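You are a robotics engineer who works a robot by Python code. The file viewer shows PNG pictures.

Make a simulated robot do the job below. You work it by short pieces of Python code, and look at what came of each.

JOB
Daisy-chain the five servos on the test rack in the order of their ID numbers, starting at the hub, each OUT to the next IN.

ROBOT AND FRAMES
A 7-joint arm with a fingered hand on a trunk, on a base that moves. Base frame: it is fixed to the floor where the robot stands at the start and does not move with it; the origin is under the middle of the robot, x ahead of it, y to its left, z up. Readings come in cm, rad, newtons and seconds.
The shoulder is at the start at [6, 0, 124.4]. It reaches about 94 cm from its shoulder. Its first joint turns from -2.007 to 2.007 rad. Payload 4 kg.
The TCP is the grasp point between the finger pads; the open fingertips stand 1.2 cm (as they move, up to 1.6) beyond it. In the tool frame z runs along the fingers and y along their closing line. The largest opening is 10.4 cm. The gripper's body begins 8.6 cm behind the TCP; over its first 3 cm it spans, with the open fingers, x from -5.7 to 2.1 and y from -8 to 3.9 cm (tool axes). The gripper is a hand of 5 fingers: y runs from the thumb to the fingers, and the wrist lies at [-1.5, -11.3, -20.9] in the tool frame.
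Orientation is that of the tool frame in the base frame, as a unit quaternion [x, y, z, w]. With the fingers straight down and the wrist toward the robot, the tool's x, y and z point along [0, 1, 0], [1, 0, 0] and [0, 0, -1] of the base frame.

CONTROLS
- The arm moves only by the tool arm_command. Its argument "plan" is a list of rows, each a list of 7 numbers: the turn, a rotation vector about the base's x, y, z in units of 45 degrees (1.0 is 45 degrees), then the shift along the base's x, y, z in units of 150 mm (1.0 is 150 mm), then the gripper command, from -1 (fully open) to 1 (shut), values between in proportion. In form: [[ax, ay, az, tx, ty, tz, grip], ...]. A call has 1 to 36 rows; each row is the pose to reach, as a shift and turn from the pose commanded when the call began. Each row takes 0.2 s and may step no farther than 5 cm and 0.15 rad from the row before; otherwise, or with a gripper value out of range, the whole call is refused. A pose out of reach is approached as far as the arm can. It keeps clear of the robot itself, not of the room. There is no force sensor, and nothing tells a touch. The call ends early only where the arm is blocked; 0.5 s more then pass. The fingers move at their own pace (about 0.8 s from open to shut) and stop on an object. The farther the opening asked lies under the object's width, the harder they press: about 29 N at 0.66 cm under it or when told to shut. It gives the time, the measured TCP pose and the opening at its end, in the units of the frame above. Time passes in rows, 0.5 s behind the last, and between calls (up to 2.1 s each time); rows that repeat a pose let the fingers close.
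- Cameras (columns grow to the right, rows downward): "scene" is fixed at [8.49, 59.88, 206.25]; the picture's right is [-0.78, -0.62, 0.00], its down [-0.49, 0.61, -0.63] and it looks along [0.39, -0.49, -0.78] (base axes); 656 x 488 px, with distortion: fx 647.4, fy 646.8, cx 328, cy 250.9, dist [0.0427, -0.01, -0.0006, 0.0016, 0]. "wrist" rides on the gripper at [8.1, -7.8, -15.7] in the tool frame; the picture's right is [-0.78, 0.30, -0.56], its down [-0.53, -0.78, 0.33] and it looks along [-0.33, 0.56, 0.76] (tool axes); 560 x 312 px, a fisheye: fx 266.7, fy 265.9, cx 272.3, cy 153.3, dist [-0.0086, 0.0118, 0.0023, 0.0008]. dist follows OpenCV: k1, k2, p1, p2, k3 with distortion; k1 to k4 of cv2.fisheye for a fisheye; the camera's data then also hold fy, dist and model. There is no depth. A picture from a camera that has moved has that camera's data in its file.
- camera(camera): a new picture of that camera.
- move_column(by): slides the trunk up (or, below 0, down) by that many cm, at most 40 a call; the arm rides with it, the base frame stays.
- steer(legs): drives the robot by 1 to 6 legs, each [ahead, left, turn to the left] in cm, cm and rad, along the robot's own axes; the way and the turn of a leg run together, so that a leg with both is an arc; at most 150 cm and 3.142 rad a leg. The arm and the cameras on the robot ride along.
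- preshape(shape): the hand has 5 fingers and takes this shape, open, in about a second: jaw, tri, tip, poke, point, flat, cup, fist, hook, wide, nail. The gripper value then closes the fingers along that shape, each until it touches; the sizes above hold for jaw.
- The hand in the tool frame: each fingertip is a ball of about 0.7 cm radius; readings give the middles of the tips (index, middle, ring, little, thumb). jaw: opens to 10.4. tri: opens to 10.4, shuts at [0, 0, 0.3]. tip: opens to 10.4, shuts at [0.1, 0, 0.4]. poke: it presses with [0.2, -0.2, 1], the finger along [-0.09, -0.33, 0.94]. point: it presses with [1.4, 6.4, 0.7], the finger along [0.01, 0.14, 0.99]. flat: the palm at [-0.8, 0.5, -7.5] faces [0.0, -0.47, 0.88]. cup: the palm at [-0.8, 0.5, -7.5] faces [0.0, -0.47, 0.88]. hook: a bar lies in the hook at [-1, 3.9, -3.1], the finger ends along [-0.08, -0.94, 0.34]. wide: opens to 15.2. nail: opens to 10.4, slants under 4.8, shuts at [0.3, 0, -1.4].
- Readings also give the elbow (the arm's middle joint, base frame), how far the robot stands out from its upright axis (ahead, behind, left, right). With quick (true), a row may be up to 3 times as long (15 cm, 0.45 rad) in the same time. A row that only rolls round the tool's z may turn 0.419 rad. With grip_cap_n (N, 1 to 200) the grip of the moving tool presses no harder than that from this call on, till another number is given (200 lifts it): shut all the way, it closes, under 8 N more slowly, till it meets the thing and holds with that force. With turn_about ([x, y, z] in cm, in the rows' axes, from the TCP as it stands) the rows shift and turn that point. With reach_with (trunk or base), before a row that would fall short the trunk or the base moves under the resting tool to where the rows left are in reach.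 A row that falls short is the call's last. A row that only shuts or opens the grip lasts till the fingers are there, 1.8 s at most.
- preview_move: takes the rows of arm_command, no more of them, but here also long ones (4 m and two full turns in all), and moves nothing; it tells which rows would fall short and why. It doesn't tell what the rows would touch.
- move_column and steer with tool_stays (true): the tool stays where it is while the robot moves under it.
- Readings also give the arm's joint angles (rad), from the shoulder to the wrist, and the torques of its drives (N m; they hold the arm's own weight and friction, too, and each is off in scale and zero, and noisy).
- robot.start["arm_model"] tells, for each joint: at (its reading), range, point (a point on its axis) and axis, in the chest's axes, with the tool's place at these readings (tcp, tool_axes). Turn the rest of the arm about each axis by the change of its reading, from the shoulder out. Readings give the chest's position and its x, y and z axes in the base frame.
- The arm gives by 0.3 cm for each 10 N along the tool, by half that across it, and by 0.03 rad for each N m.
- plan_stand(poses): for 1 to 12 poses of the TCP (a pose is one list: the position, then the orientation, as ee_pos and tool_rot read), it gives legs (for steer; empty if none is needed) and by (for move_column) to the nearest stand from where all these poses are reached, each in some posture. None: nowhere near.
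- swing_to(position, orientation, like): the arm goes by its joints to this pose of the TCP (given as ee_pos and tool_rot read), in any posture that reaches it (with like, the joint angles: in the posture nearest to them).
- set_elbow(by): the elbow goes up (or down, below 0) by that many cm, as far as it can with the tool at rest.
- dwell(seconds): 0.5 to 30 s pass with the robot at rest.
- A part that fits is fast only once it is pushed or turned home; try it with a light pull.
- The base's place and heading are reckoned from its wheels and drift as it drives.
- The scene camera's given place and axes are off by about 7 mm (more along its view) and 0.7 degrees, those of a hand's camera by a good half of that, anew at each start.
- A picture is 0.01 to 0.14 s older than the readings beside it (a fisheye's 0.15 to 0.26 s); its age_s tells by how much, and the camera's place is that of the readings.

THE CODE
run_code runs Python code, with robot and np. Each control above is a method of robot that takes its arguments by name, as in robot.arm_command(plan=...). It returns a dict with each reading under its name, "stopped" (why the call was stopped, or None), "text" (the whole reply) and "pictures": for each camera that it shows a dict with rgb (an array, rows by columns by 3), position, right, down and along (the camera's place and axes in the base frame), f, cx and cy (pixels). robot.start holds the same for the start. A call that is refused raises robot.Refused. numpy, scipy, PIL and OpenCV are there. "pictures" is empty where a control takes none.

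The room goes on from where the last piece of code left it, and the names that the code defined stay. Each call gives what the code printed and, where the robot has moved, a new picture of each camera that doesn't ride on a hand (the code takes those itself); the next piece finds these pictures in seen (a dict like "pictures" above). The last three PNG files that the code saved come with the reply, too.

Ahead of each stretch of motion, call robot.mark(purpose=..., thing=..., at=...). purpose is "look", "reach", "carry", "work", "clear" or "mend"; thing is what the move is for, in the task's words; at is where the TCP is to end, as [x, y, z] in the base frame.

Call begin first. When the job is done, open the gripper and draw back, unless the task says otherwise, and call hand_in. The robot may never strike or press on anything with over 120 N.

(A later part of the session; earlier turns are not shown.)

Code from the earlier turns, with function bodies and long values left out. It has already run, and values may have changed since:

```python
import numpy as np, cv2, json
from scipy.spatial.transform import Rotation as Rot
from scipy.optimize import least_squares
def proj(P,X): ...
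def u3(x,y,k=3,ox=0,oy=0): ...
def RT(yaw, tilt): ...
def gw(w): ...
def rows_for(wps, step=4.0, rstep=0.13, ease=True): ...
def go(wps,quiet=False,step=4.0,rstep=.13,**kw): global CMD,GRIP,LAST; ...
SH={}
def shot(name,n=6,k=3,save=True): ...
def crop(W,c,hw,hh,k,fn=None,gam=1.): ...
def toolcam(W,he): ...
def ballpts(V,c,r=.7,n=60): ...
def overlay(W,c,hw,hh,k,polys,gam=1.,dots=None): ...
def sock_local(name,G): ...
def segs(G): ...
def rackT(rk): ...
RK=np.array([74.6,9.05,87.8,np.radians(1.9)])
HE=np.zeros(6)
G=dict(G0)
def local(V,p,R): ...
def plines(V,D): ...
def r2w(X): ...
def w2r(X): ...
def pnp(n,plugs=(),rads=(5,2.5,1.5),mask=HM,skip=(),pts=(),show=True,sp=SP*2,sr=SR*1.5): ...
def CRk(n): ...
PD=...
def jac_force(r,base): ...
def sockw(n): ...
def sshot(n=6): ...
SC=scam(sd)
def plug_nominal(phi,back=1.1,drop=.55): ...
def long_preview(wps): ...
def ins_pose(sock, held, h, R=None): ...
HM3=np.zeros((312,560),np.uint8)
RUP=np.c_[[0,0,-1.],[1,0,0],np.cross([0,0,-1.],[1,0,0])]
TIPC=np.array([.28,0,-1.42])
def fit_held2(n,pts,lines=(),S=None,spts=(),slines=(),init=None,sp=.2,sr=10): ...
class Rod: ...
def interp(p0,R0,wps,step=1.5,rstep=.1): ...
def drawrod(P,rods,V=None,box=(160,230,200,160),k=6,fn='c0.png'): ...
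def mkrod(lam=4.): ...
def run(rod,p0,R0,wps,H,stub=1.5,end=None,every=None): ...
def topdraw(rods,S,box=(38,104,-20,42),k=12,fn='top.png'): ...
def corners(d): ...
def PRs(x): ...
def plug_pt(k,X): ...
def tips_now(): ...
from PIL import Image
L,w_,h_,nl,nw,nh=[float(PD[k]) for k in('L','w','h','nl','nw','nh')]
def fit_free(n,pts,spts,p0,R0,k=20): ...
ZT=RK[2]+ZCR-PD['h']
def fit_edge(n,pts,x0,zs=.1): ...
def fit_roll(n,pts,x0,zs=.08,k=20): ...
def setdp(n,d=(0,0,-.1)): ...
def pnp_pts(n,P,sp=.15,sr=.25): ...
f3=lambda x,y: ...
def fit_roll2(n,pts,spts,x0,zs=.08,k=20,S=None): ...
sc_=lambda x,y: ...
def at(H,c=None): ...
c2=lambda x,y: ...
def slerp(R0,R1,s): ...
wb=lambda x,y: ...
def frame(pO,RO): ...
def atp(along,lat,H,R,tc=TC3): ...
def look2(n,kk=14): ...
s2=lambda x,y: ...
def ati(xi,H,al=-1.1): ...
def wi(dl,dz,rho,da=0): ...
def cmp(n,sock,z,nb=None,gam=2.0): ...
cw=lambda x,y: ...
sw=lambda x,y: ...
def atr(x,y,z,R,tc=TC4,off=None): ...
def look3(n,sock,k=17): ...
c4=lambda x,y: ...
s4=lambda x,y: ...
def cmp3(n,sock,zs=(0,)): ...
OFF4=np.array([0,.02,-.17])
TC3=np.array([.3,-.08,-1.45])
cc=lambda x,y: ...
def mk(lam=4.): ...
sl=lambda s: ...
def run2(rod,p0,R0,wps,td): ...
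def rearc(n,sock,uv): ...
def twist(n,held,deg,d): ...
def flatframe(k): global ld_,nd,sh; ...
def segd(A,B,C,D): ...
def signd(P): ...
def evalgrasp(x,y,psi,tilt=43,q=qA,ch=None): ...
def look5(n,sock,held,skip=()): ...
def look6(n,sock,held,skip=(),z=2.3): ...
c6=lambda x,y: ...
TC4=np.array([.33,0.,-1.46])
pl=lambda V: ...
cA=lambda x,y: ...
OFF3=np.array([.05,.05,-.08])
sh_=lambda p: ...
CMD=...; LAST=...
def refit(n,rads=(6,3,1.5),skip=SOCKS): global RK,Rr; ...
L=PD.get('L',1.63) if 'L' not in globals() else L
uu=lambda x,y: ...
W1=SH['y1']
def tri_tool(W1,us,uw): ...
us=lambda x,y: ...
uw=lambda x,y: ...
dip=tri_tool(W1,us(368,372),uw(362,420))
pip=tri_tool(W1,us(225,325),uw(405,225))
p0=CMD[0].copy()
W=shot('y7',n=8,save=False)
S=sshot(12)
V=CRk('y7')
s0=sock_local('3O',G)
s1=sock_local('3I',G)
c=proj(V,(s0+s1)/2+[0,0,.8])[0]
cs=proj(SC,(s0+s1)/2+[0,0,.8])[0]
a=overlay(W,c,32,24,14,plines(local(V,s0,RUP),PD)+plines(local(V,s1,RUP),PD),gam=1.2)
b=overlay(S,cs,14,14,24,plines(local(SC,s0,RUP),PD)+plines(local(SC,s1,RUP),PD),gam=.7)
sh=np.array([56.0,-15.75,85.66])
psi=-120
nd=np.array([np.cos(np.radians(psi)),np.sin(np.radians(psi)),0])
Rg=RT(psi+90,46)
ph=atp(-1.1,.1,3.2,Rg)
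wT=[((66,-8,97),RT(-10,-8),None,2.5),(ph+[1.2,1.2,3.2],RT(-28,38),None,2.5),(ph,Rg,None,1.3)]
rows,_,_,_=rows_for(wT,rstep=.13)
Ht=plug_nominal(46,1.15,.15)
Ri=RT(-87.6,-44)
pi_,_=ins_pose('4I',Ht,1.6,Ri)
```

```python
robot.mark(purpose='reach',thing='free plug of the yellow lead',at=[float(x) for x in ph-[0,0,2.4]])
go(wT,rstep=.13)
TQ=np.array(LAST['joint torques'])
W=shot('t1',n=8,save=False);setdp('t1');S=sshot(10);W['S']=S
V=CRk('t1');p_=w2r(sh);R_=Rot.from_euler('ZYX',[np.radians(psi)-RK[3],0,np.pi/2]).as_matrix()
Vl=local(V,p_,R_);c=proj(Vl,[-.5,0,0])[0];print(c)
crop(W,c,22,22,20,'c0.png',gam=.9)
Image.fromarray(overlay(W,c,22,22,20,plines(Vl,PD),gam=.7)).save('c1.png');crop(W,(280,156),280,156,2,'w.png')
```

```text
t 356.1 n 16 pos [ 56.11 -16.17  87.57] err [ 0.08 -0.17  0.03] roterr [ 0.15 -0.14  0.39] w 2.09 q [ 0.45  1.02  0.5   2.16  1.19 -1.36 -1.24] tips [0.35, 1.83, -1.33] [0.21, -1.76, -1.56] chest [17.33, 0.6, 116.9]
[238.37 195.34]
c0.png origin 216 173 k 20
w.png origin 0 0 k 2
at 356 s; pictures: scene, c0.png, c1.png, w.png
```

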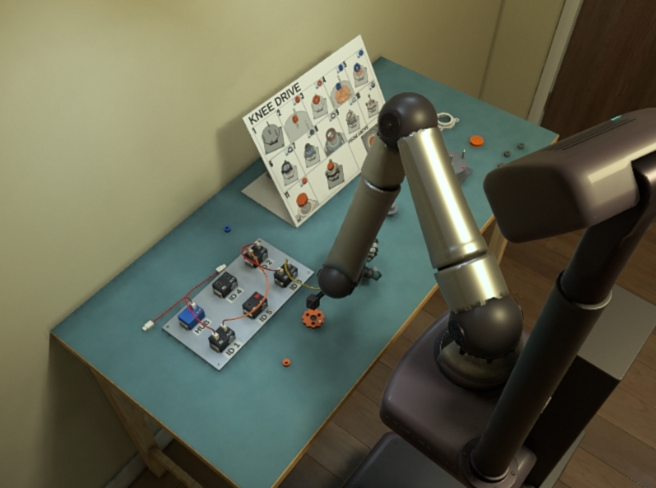

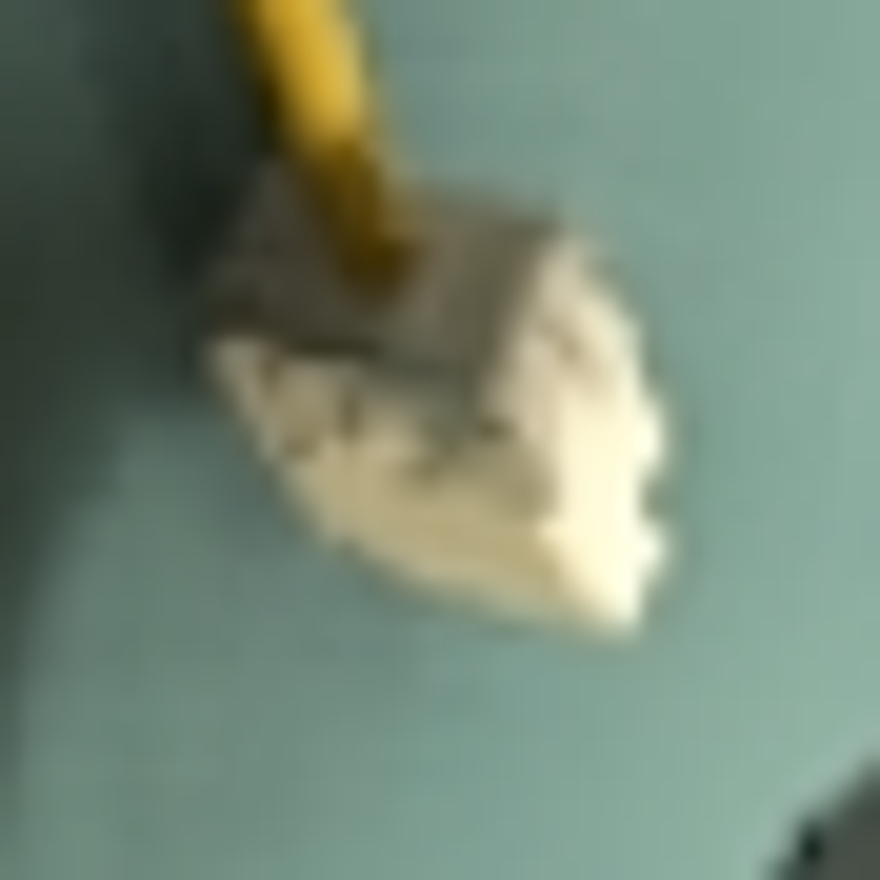

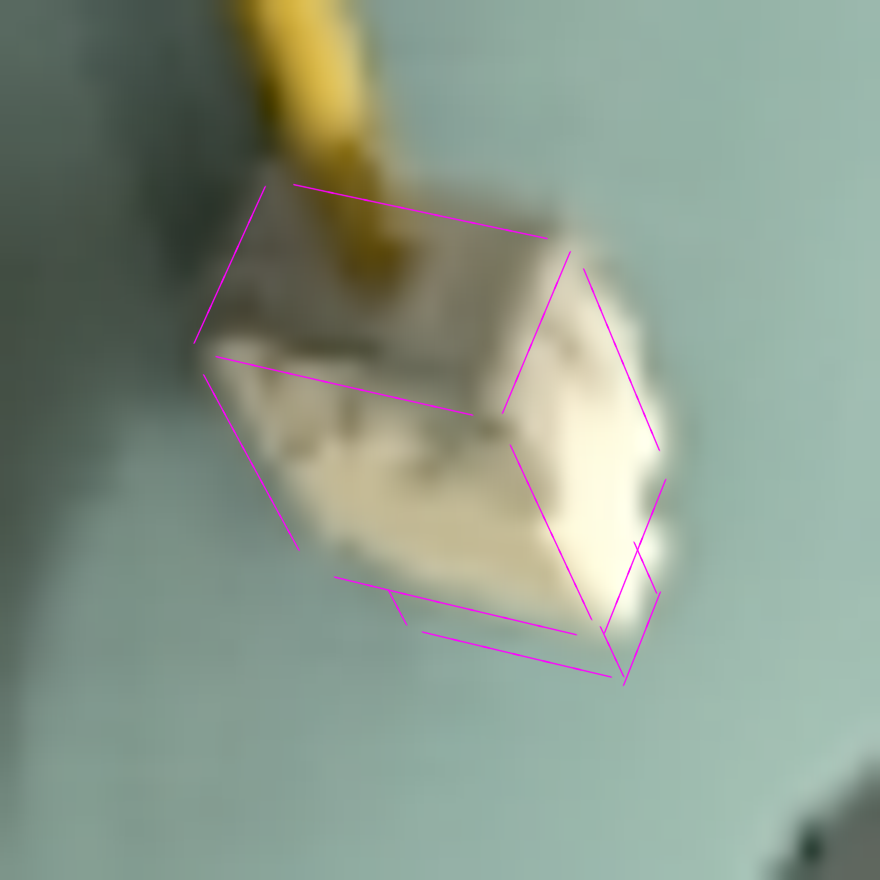

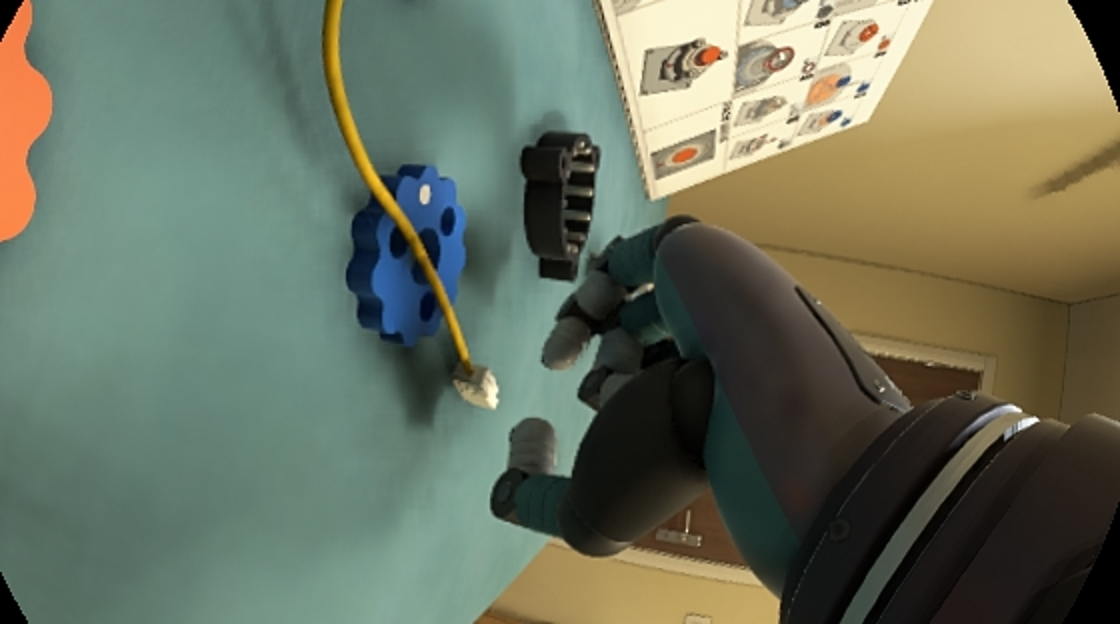

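```python
cc=lambda x,y:u3(x,y,20,216,173)
pts=[((-L,w_,-h_),cc(562,222)),((-L,-w_,h_),cc(195,335)),((-L,w_,h_),cc(480,395)),((-L,-w_,-h_),cc(272,160)),((0,w_,-h_),cc(668,440)),((0,-w_,h_),cc(335,550)),((nl,.46,.19),cc(634,642)),((nl,.46,-.19),cc(668,550))]
pO,RO=fit_roll2('t1',pts,[],[p_[0],p_[1],np.radians(psi)-RK[3],p_[2],0,np.pi/2],zs=.05)
print(robot.start['text'][:10]);print(np.array(SH['m6']['tips'])[[0,4]])
```

```text
res [-0.7 -0.4  0.2 -0.2 -0.7 -0.1  1.1  0.4 -0.8  0.   0.8 -0.3 -1.2 -0.7  0.7  0.1  0.5  0.8] world [ 56.11 -15.88  85.63] psi -117.8487975543947 pitch roll [-1.63 90.12]
tips in plug [-0.81  2.54 -2.   -0.98  2.81  1.58] | along, lateral, height [-0.88  2.    3.09 -1.06 -1.59  3.34]
clock: 0.0
[[ 0.3   0.94 -1.32]
 [ 0.16 -1.29 -1.49]]
at 356 s; pictures: c1.png
```

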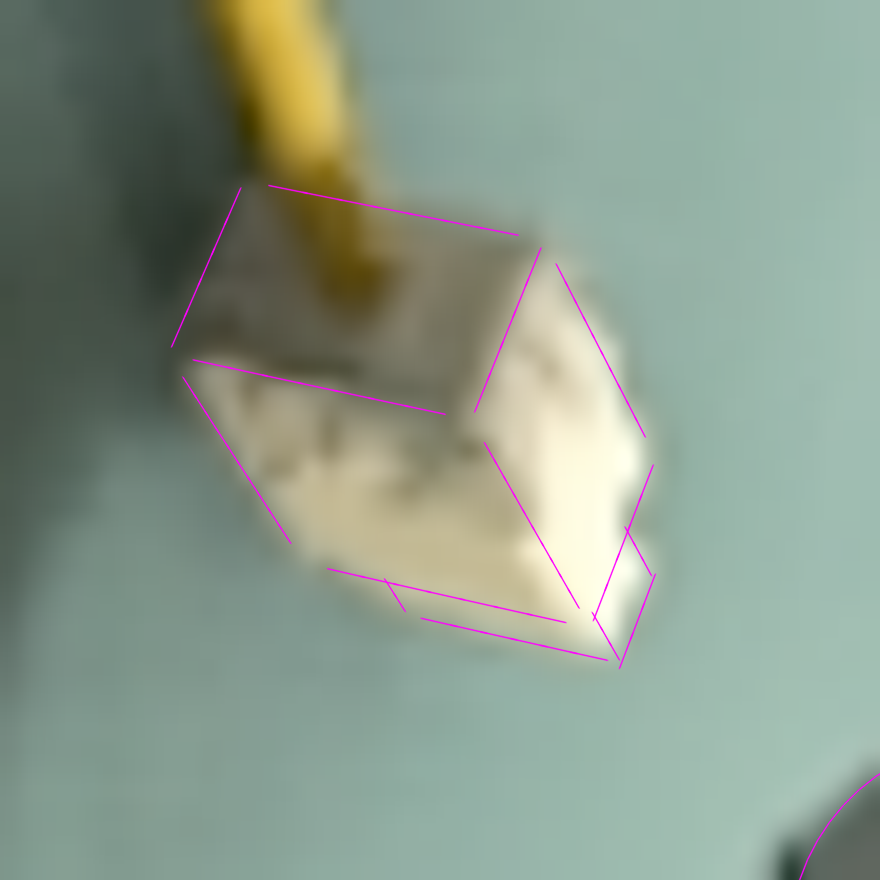

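```python
sh,nd,ld_=frame(pO,RO)
tm=W['tips'][[0,4]].mean(0);Rg2=RT(-28.5,46)
pg=CMD[0]+CMD[1]@tm-Rg2@tm+nd*(-1.15+.97)+ld_*(0-.205)+[0,0,.74-3.215]
go([(pg+[0,0,.9],Rg2,None,.8),(pg,Rg2,None,.35)])
print('F',jac_force(LAST,TQ))
W=shot('t2',n=8,save=False);setdp('t2')
V=CRk('t2');Vl=local(V,pO,RO);c=proj(Vl,[-.5,0,0])[0];print(c)
crop(W,c,22,22,20,'c0.png',gam=.8);Vt=toolcam(W,HE)
Image.fromarray(overlay(W,c,22,22,20,plines(Vl,PD)+[ballpts(Vt,W['tips'][i]) for i in(0,4)],gam=.7)).save('c1.png')
t=W['vp']+W['tips'][[0,4]]@W['vR'].T;print(np.c_[(t-sh)@np.c_[nd,ld_],t[:,2]-ZT])
```

```text
t 357.4 n 5 pos [ 56.18 -15.88  85.05] err [ 0.22 -0.12 -0.02] roterr [-0.04  0.23  0.31] w 2.09 q [ 0.42  1.09  0.46  2.14  1.13 -1.36 -1.2 ] tips [0.35, 1.83, -1.33] [0.21, -1.76, -1.56] chest [17.34, 0.6, 116.9]
F [-0.04 -0.59 -0.22]
[271.79 201.76]
c0.png origin 250 180 k 20
[[-1.22  1.9   0.55]
 [-1.31 -1.69  0.82]]
at 357 s; pictures: scene, c0.png, c1.png
```

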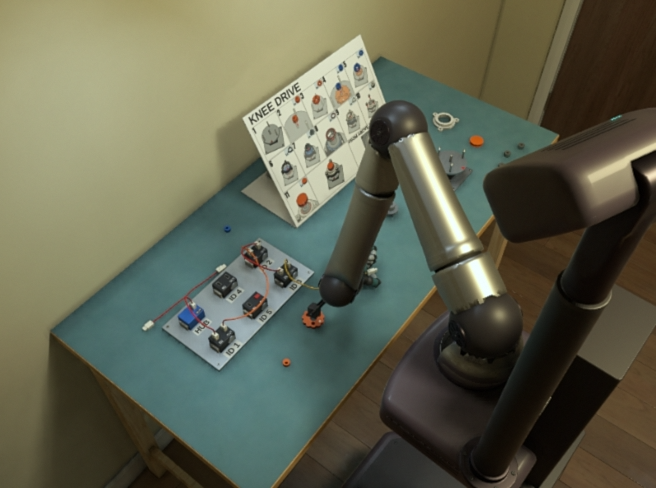

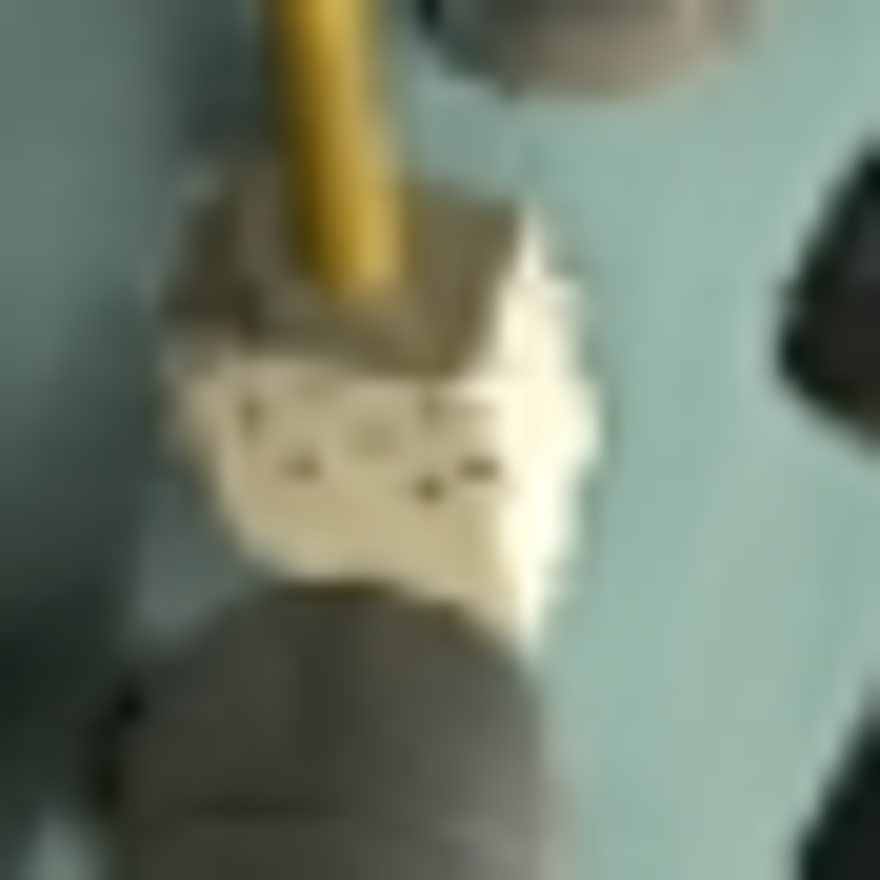

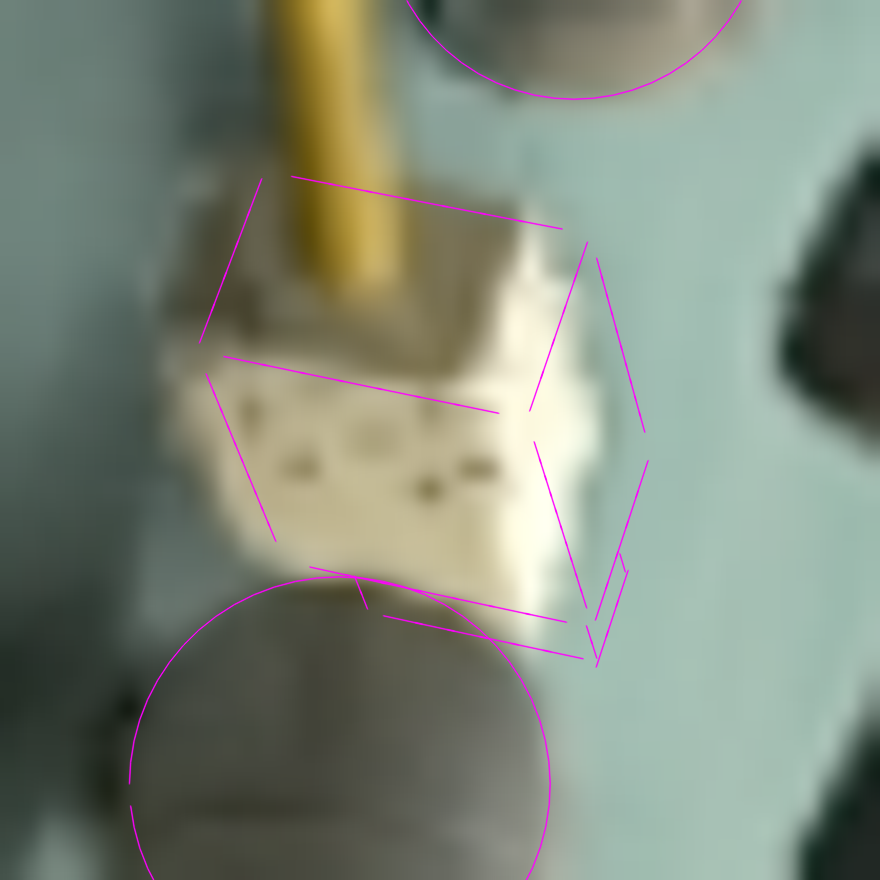

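```python
pg2=CMD[0]+nd*.12-ld_*.1+[0,0,-.17]
go([(pg2,None,None),(None,None,None),(None,None,1.),(None,None,1.)],grip_cap_n=6)
print('F',jac_force(LAST,TQ))
W=shot('t3',n=10,save=False);setdp('t3',(0,0,.05))
V=CRk('t3');Vl=local(V,pO,RO);Vt=toolcam(W,HE)
crop(W,(268,196),20,20,20,'c0.png',gam=.8)
Image.fromarray(overlay(W,(268,196),20,20,20,plines(Vl,PD)+[ballpts(Vt,W['tips'][i]) for i in(0,4)],gam=.7)).save('c1.png')
t=W['vp']+W['tips'][[0,4]]@W['vR'].T;print(np.c_[(t-sh)@np.c_[nd,ld_],t[:,2]-ZT])
```

```text
t 358.9 n 4 pos [ 56.01 -16.04  85.06] err [ 0.19 -0.22  0.16] roterr [-0.13 -0.12  0.28] w 1.06 q [ 0.42  1.1   0.46  2.14  1.13 -1.37 -1.19] tips [0.4, 0.89, -1.25] [0.21, -1.71, -1.4] chest [17.32, 0.6, 116.9]
F [ 3.06 -3.21  5.01]
c0.png origin 248 176 k 20
[[-0.98  0.88  0.63]
 [-0.97 -1.72  0.86]]
at 359 s; pictures: scene, c0.png, c1.png
```

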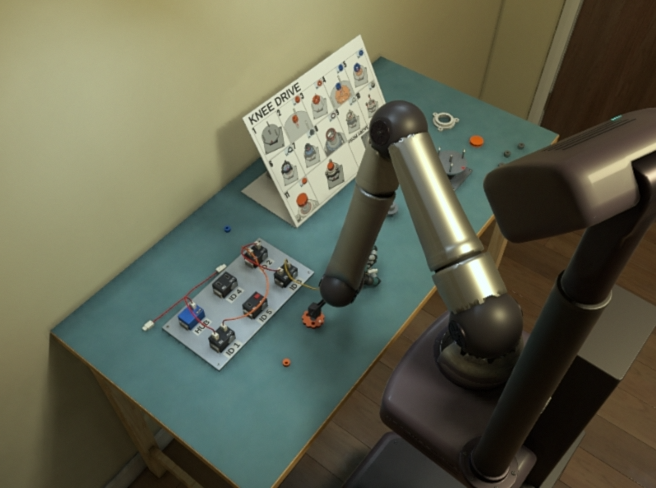

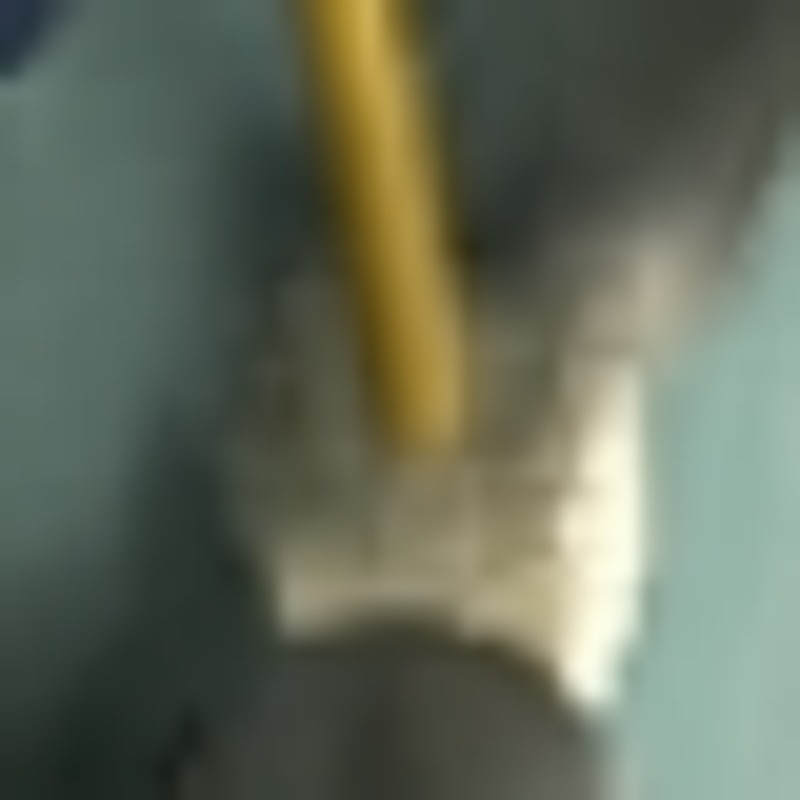

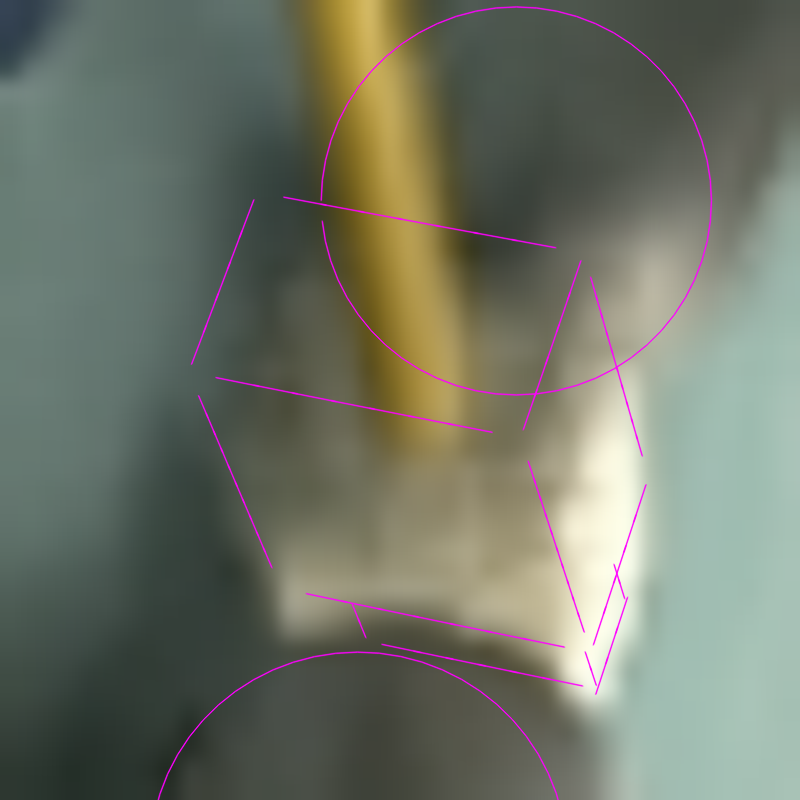

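```python
W=shot('t4',n=8,save=False);setdp('t4',(0,0,.05))
r=robot.camera(camera='wrist');print({k:r[k] for k in r if k in('gripper_width','fingertips','clock')})
Vt=toolcam(W,HE)
crop(W,(268,200),20,20,20,'c0.png',gam=.8)
Image.fromarray(overlay(W,(268,200),20,20,20,[ballpts(Vt,W['tips'][i]) for i in(0,4)],gam=.6)).save('c1.png')
```

```text
{}
c0.png origin 248 180 k 20
at 359 s; pictures: c0.png, c1.png
```

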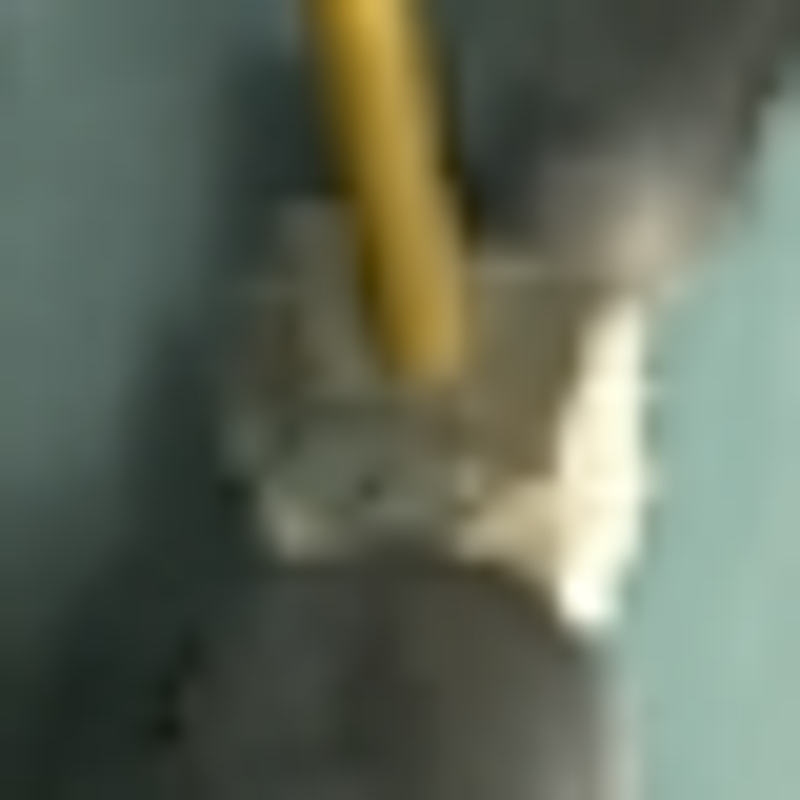

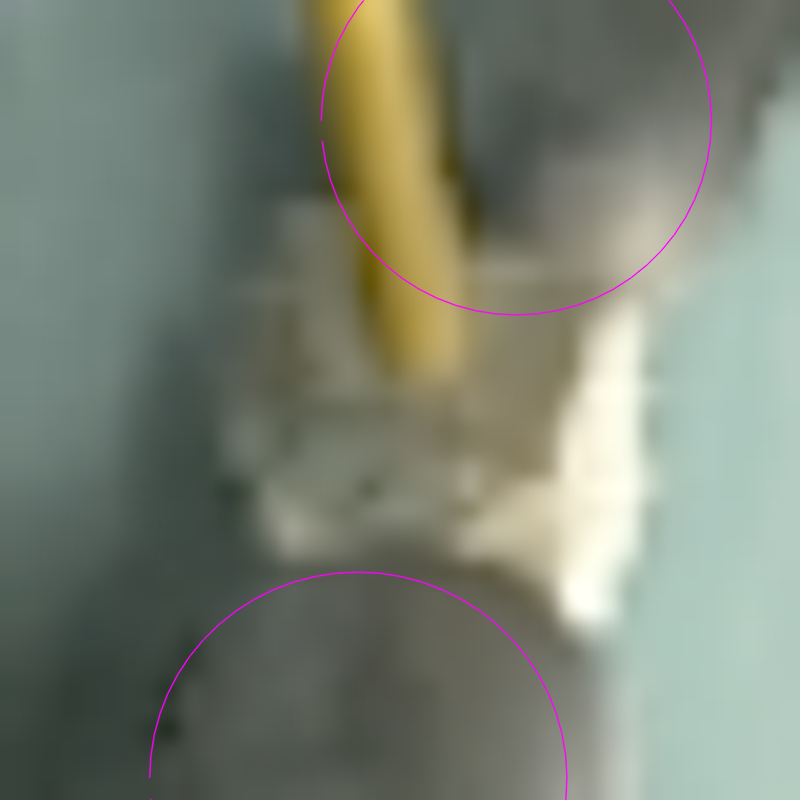

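```python
go([(CMD[0]+[0,0,.15],None,1.),(None,None,1.),(None,None,1.),(None,None,1.)],grip_cap_n=6)
print('F',jac_force(LAST,TQ))
W=shot('t5',n=10,save=False);setdp('t5',(0,0,.05));Vt=toolcam(W,HE)
crop(W,(268,200),20,20,20,'c0.png',gam=.8)
Image.fromarray(overlay(W,(268,200),20,20,20,[ballpts(Vt,W['tips'][i]) for i in(0,4)],gam=.6)).save('c1.png')
```

```text
t 360.4 n 4 pos [ 55.88 -15.98  85.09] err [ 0.06 -0.16  0.04] roterr [0.09 0.13 0.15] w 0.39 q [ 0.42  1.09  0.46  2.14  1.13 -1.36 -1.2 ] tips [0.42, 0.61, -1.44] [0.29, -1.28, -1.52] chest [17.33, 0.61, 116.9]
F [ 0.97 -1.88  1.68]
c0.png origin 248 180 k 20
at 360 s; pictures: scene, c0.png, c1.png
```

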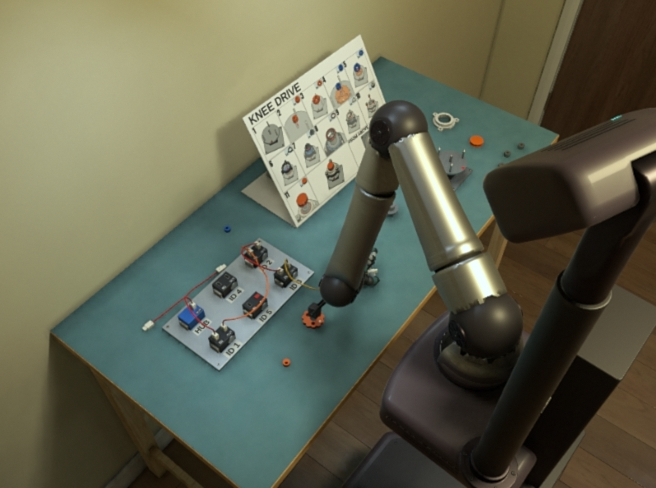

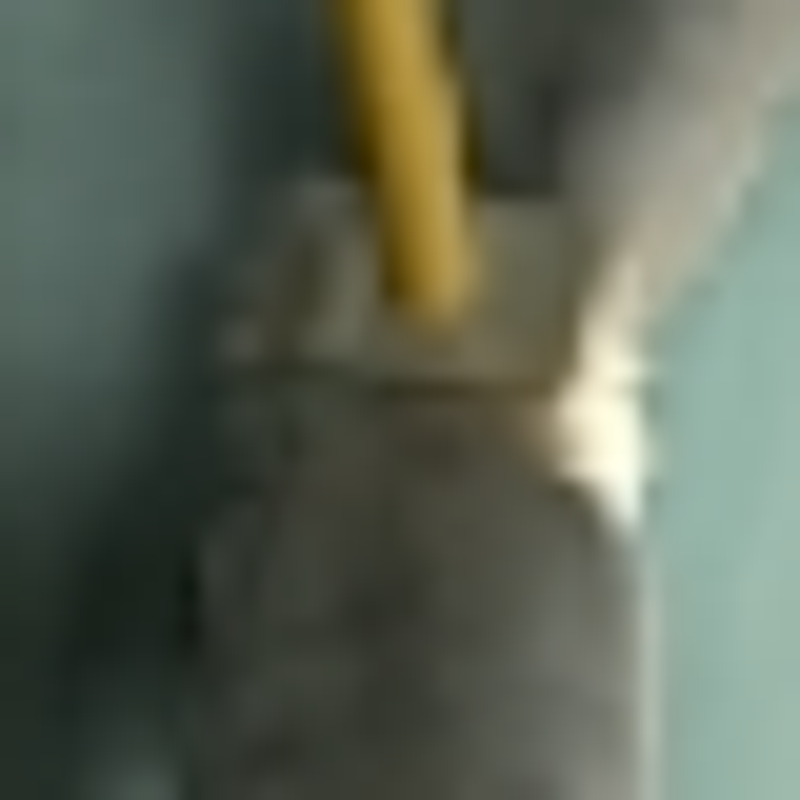

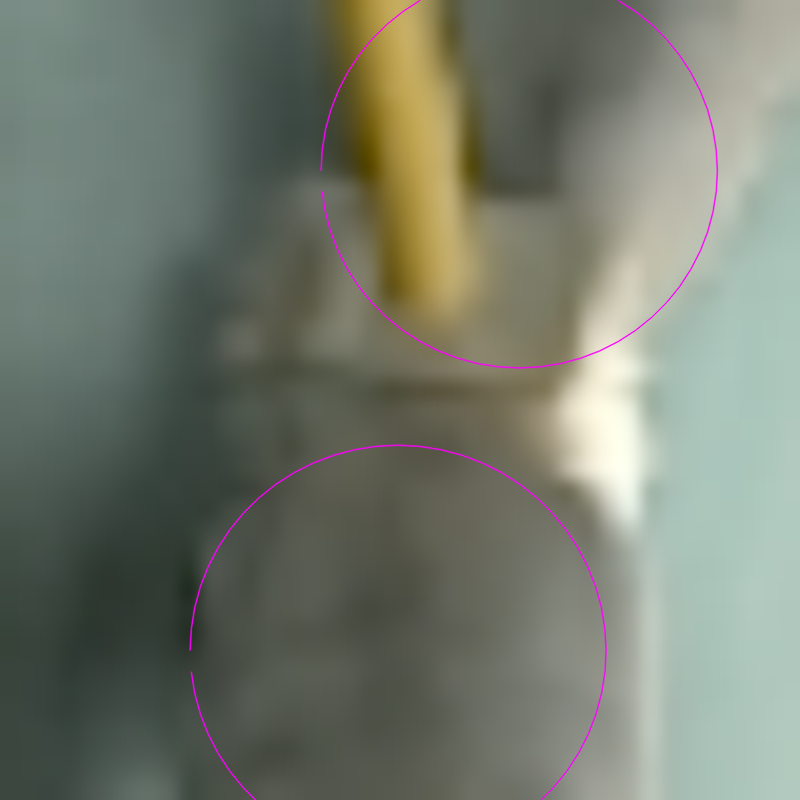

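```python
def held_edge(phi,back,drop,tm):
    a=np.radians(phi);n=np.array([-np.cos(a),0,np.sin(a)]);u=np.array([-np.sin(a),0,-np.cos(a)])
    return tm+back*n-drop*u,np.c_[n,u,np.cross(n,u)]
tm=W['tips'][[0,4]].mean(0);Ht=held_edge(46,1.1,.15,tm)
c7=lambda x,y:u3(x,y,20,248,180)
Ht1=fit_held2('t5',[((-L,w_,h_),c7(560,395),.6),((-L,w_,-h_),c7(615,215),1.),((-L,-w_,-h_),c7(288,180),.7),((-L,-w_,h_),c7(215,360),.7),((nl,.46,.19),c7(632,530),.8),((0,w_,-h_),c7(655,380),1.)],init=Ht)
print(Ht,Ht1)
pi_,Ri=ins_pose('4I',Ht1,1.8,RT(-87.6,-44));print(pi_,Ri@Ht1[1])
p0=CMD[0]
wC=[(p0+[0,0,2.4],None,None,.8),(p0+[.8,1.5,7],RT(-30,42),None,2.0),((60,-6,99),RT(-38,26),None,2.5),((64,3,102),RT(-55,2),None,2.5),((72,9,101.5),RT(-76,-25),None,2.5),(pi_+[-.8,-.2,4],Ri,None,2.2),(pi_,Ri,None,1.4)]
rows,_,_,_=rows_for(wC,rstep=.12);print(len(rows),robot.preview_move(plan=rows)['text'].split('fingertips')[0])
```

```text
res [ 0.6  1.3 -0.4 -0.5 -1.4 -1.4  0.6  0.1 -0.1  1.3  0.7 -1.1]
rot(roll,pitch,yaw) [-4.6  10.15 -1.11] sd [0.09 0.09 0.15] [2.   1.53 1.49]
in rack: shoulder [-19.5  -24.82  -2.97] nose tip [-19.76 -25.5   -2.99] axis [-0.35 -0.94 -0.03] width dir [ 0.07 -0.05  1.  ]
tips in plug [-1.02  0.14 -0.67 -1.32  0.13  1.21]
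(array([-0.3 , -0.34, -0.58]), array([[-0.69, -0.72, -0.  ],
       [ 0.  ,  0.  , -1.  ],
       [ 0.72, -0.69,  0.  ]])) (array([-0.28,  0.12, -0.56]), array([[-0.66, -0.73, -0.18],
       [ 0.18,  0.08, -0.98],
       [ 0.73, -0.68,  0.07]]))
[79.54 11.51 91.01] [[ 0.03 -0.99 -0.12]
 [-0.17 -0.12  0.98]
 [-0.98 -0.01 -0.18]]
29 every row is in reach
at 360 s; pictures: scene, c1.png
```

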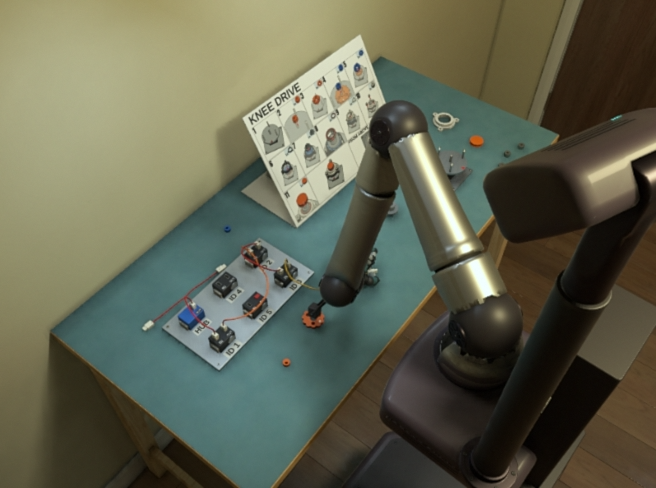

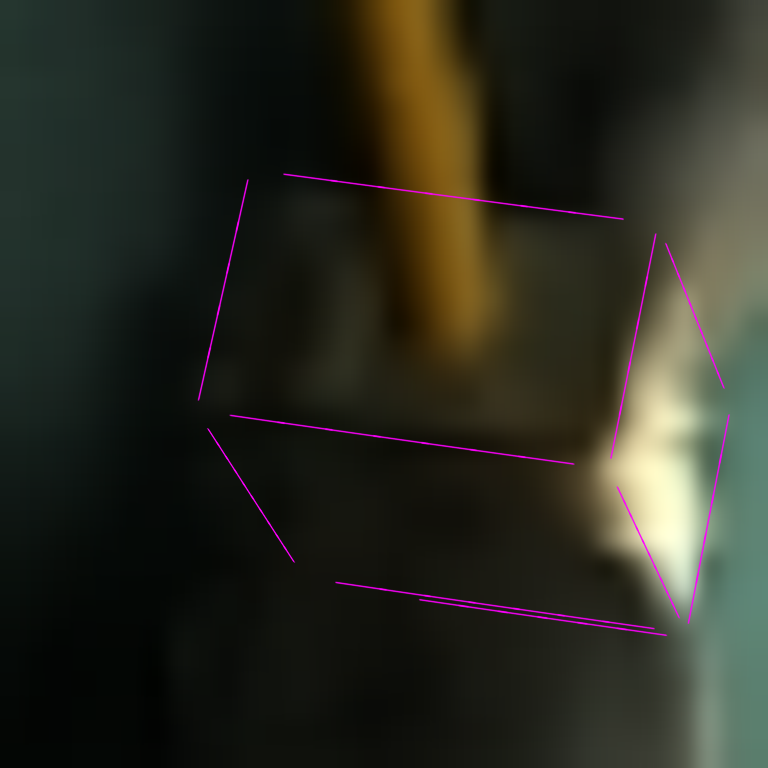

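```python
pi_,Ri=ins_pose('4I',Ht,1.8,RT(-87.6,-44));pi_=pi_+[0,.1,0]
wC=wC[:-2]+[(pi_+[-.8,-.2,4],Ri,None,2.2),(pi_,Ri,None,1.4)]
robot.mark(purpose='carry',thing='yellow lead plug to ID 4 IN',at=[float(x) for x in pi_])
go(wC,rstep=.12,grip_cap_n=6)
W=shot('u1',n=10,save=False);S=sshot(10);W['S']=S
crop(W,(268,196),20,20,20,'c0.png',gam=1.3)
crop(W,(280,156),280,156,3,'w.png')
```

```text
t 367.6 n 29 pos [79.8  10.95 91.06] err [ 0.18 -0.08  0.04] roterr [-0.27  0.05  0.09] w 0.4 q [-0.01  1.12  0.62  1.67  1.26 -1.32  0.36] tips [0.42, 0.61, -1.44] [0.19, -1.37, -1.5] chest [17.44, 0.77, 116.94]
c0.png origin 248 176 k 20
w.png origin 0 0 k 3
at 368 s; pictures: scene, c0.png, w.png
```

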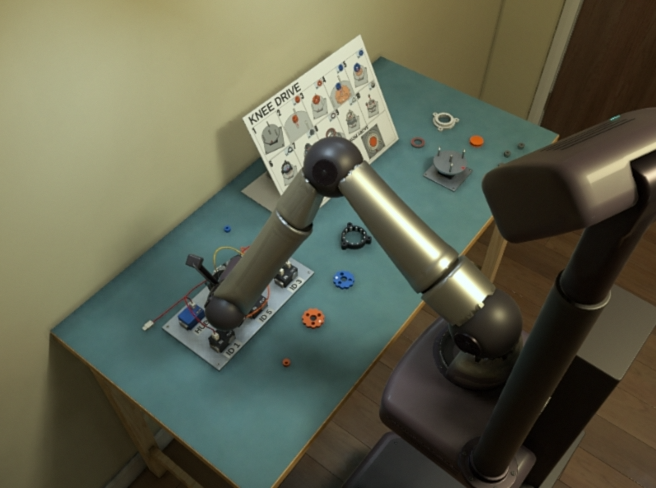

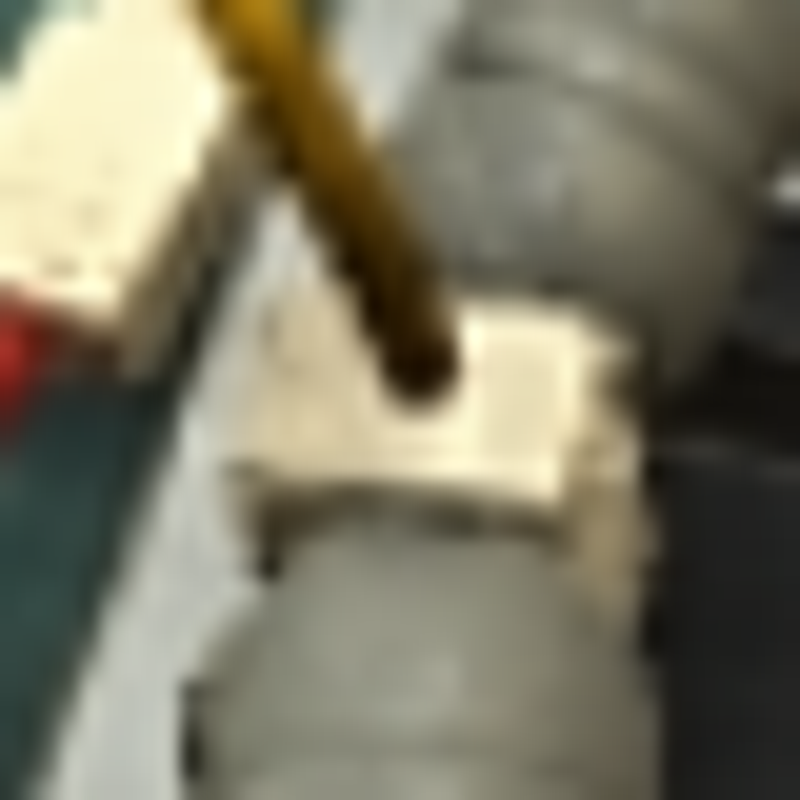

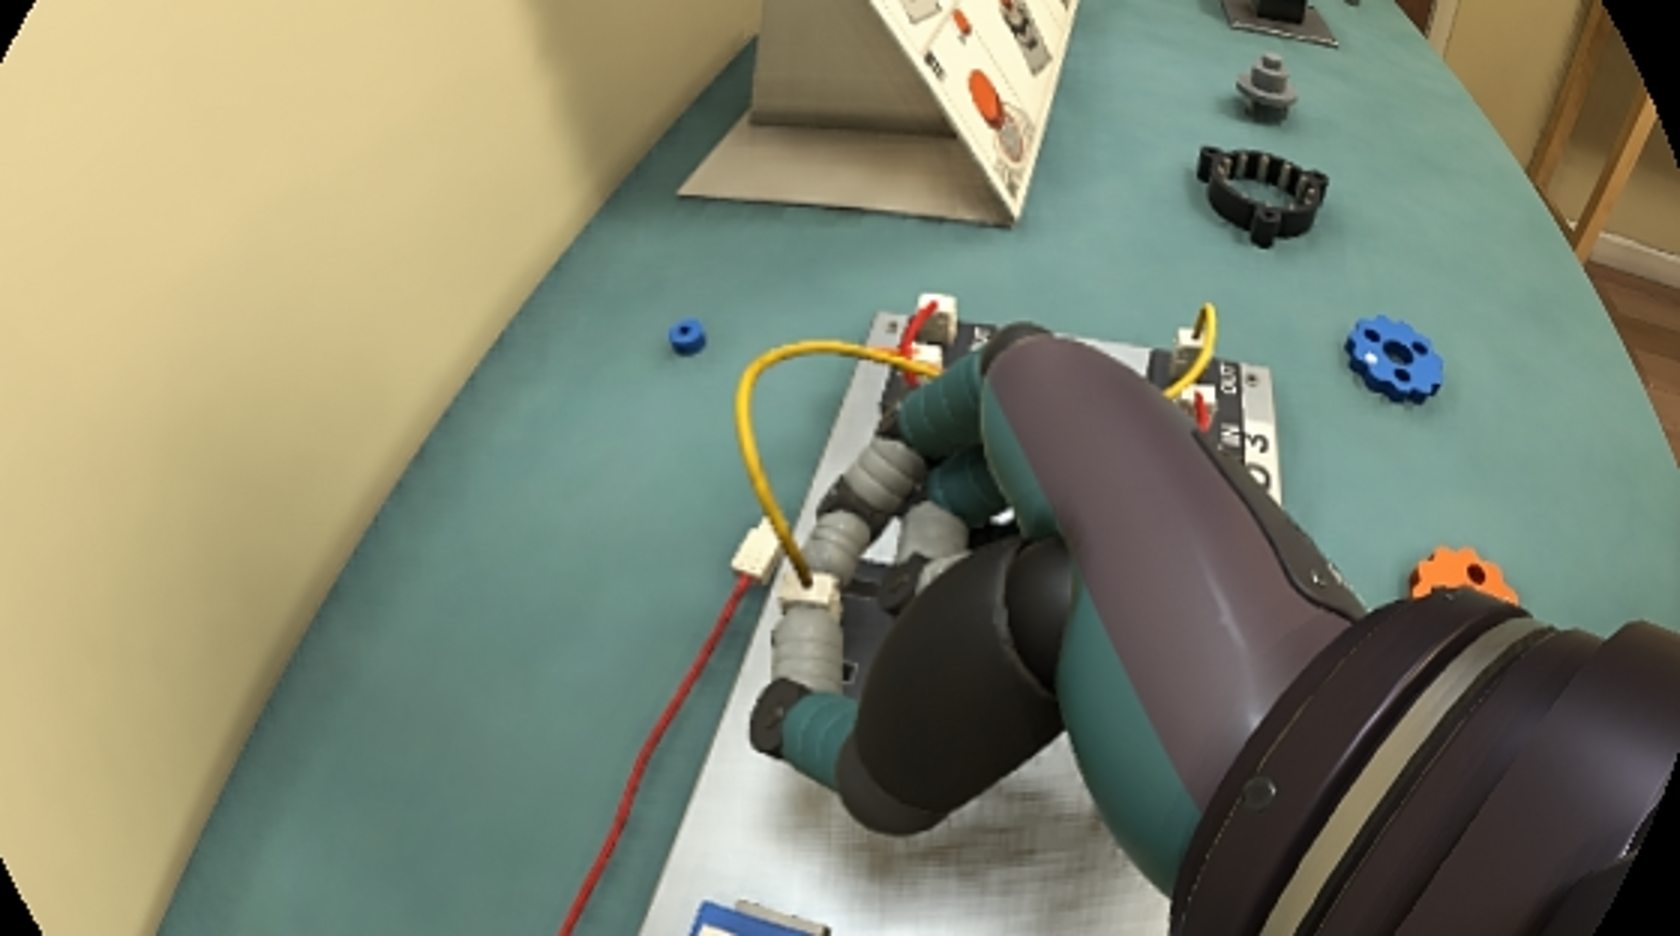

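```python
pnp('u1',mask=HM3,skip=[],show=False)
V=CRk('u1')
ls=[(proj(V,np.linspace(a_,b_,12)),(0,255,255)) for a_,b_,t_,_,_ in segs(G)]
Image.fromarray(overlay(W,(285,205),36,30,14,ls,gam=.6)).save('c0.png')
Image.fromarray(overlay(W,(320,200),130,112,4,ls,gam=.8)).save('c1.png')
```

```text
u1 edges 45 med 0.13 dp [ 0.1  -0.18 -0.1 ] [ 0.07 -0.08 -0.08] TCP [79.9  10.77 90.96] minus cmd [ 0.28 -0.26 -0.06] [-0.2  -0.03  0.01]
at 368 s; pictures: c0.png, c1.png
```

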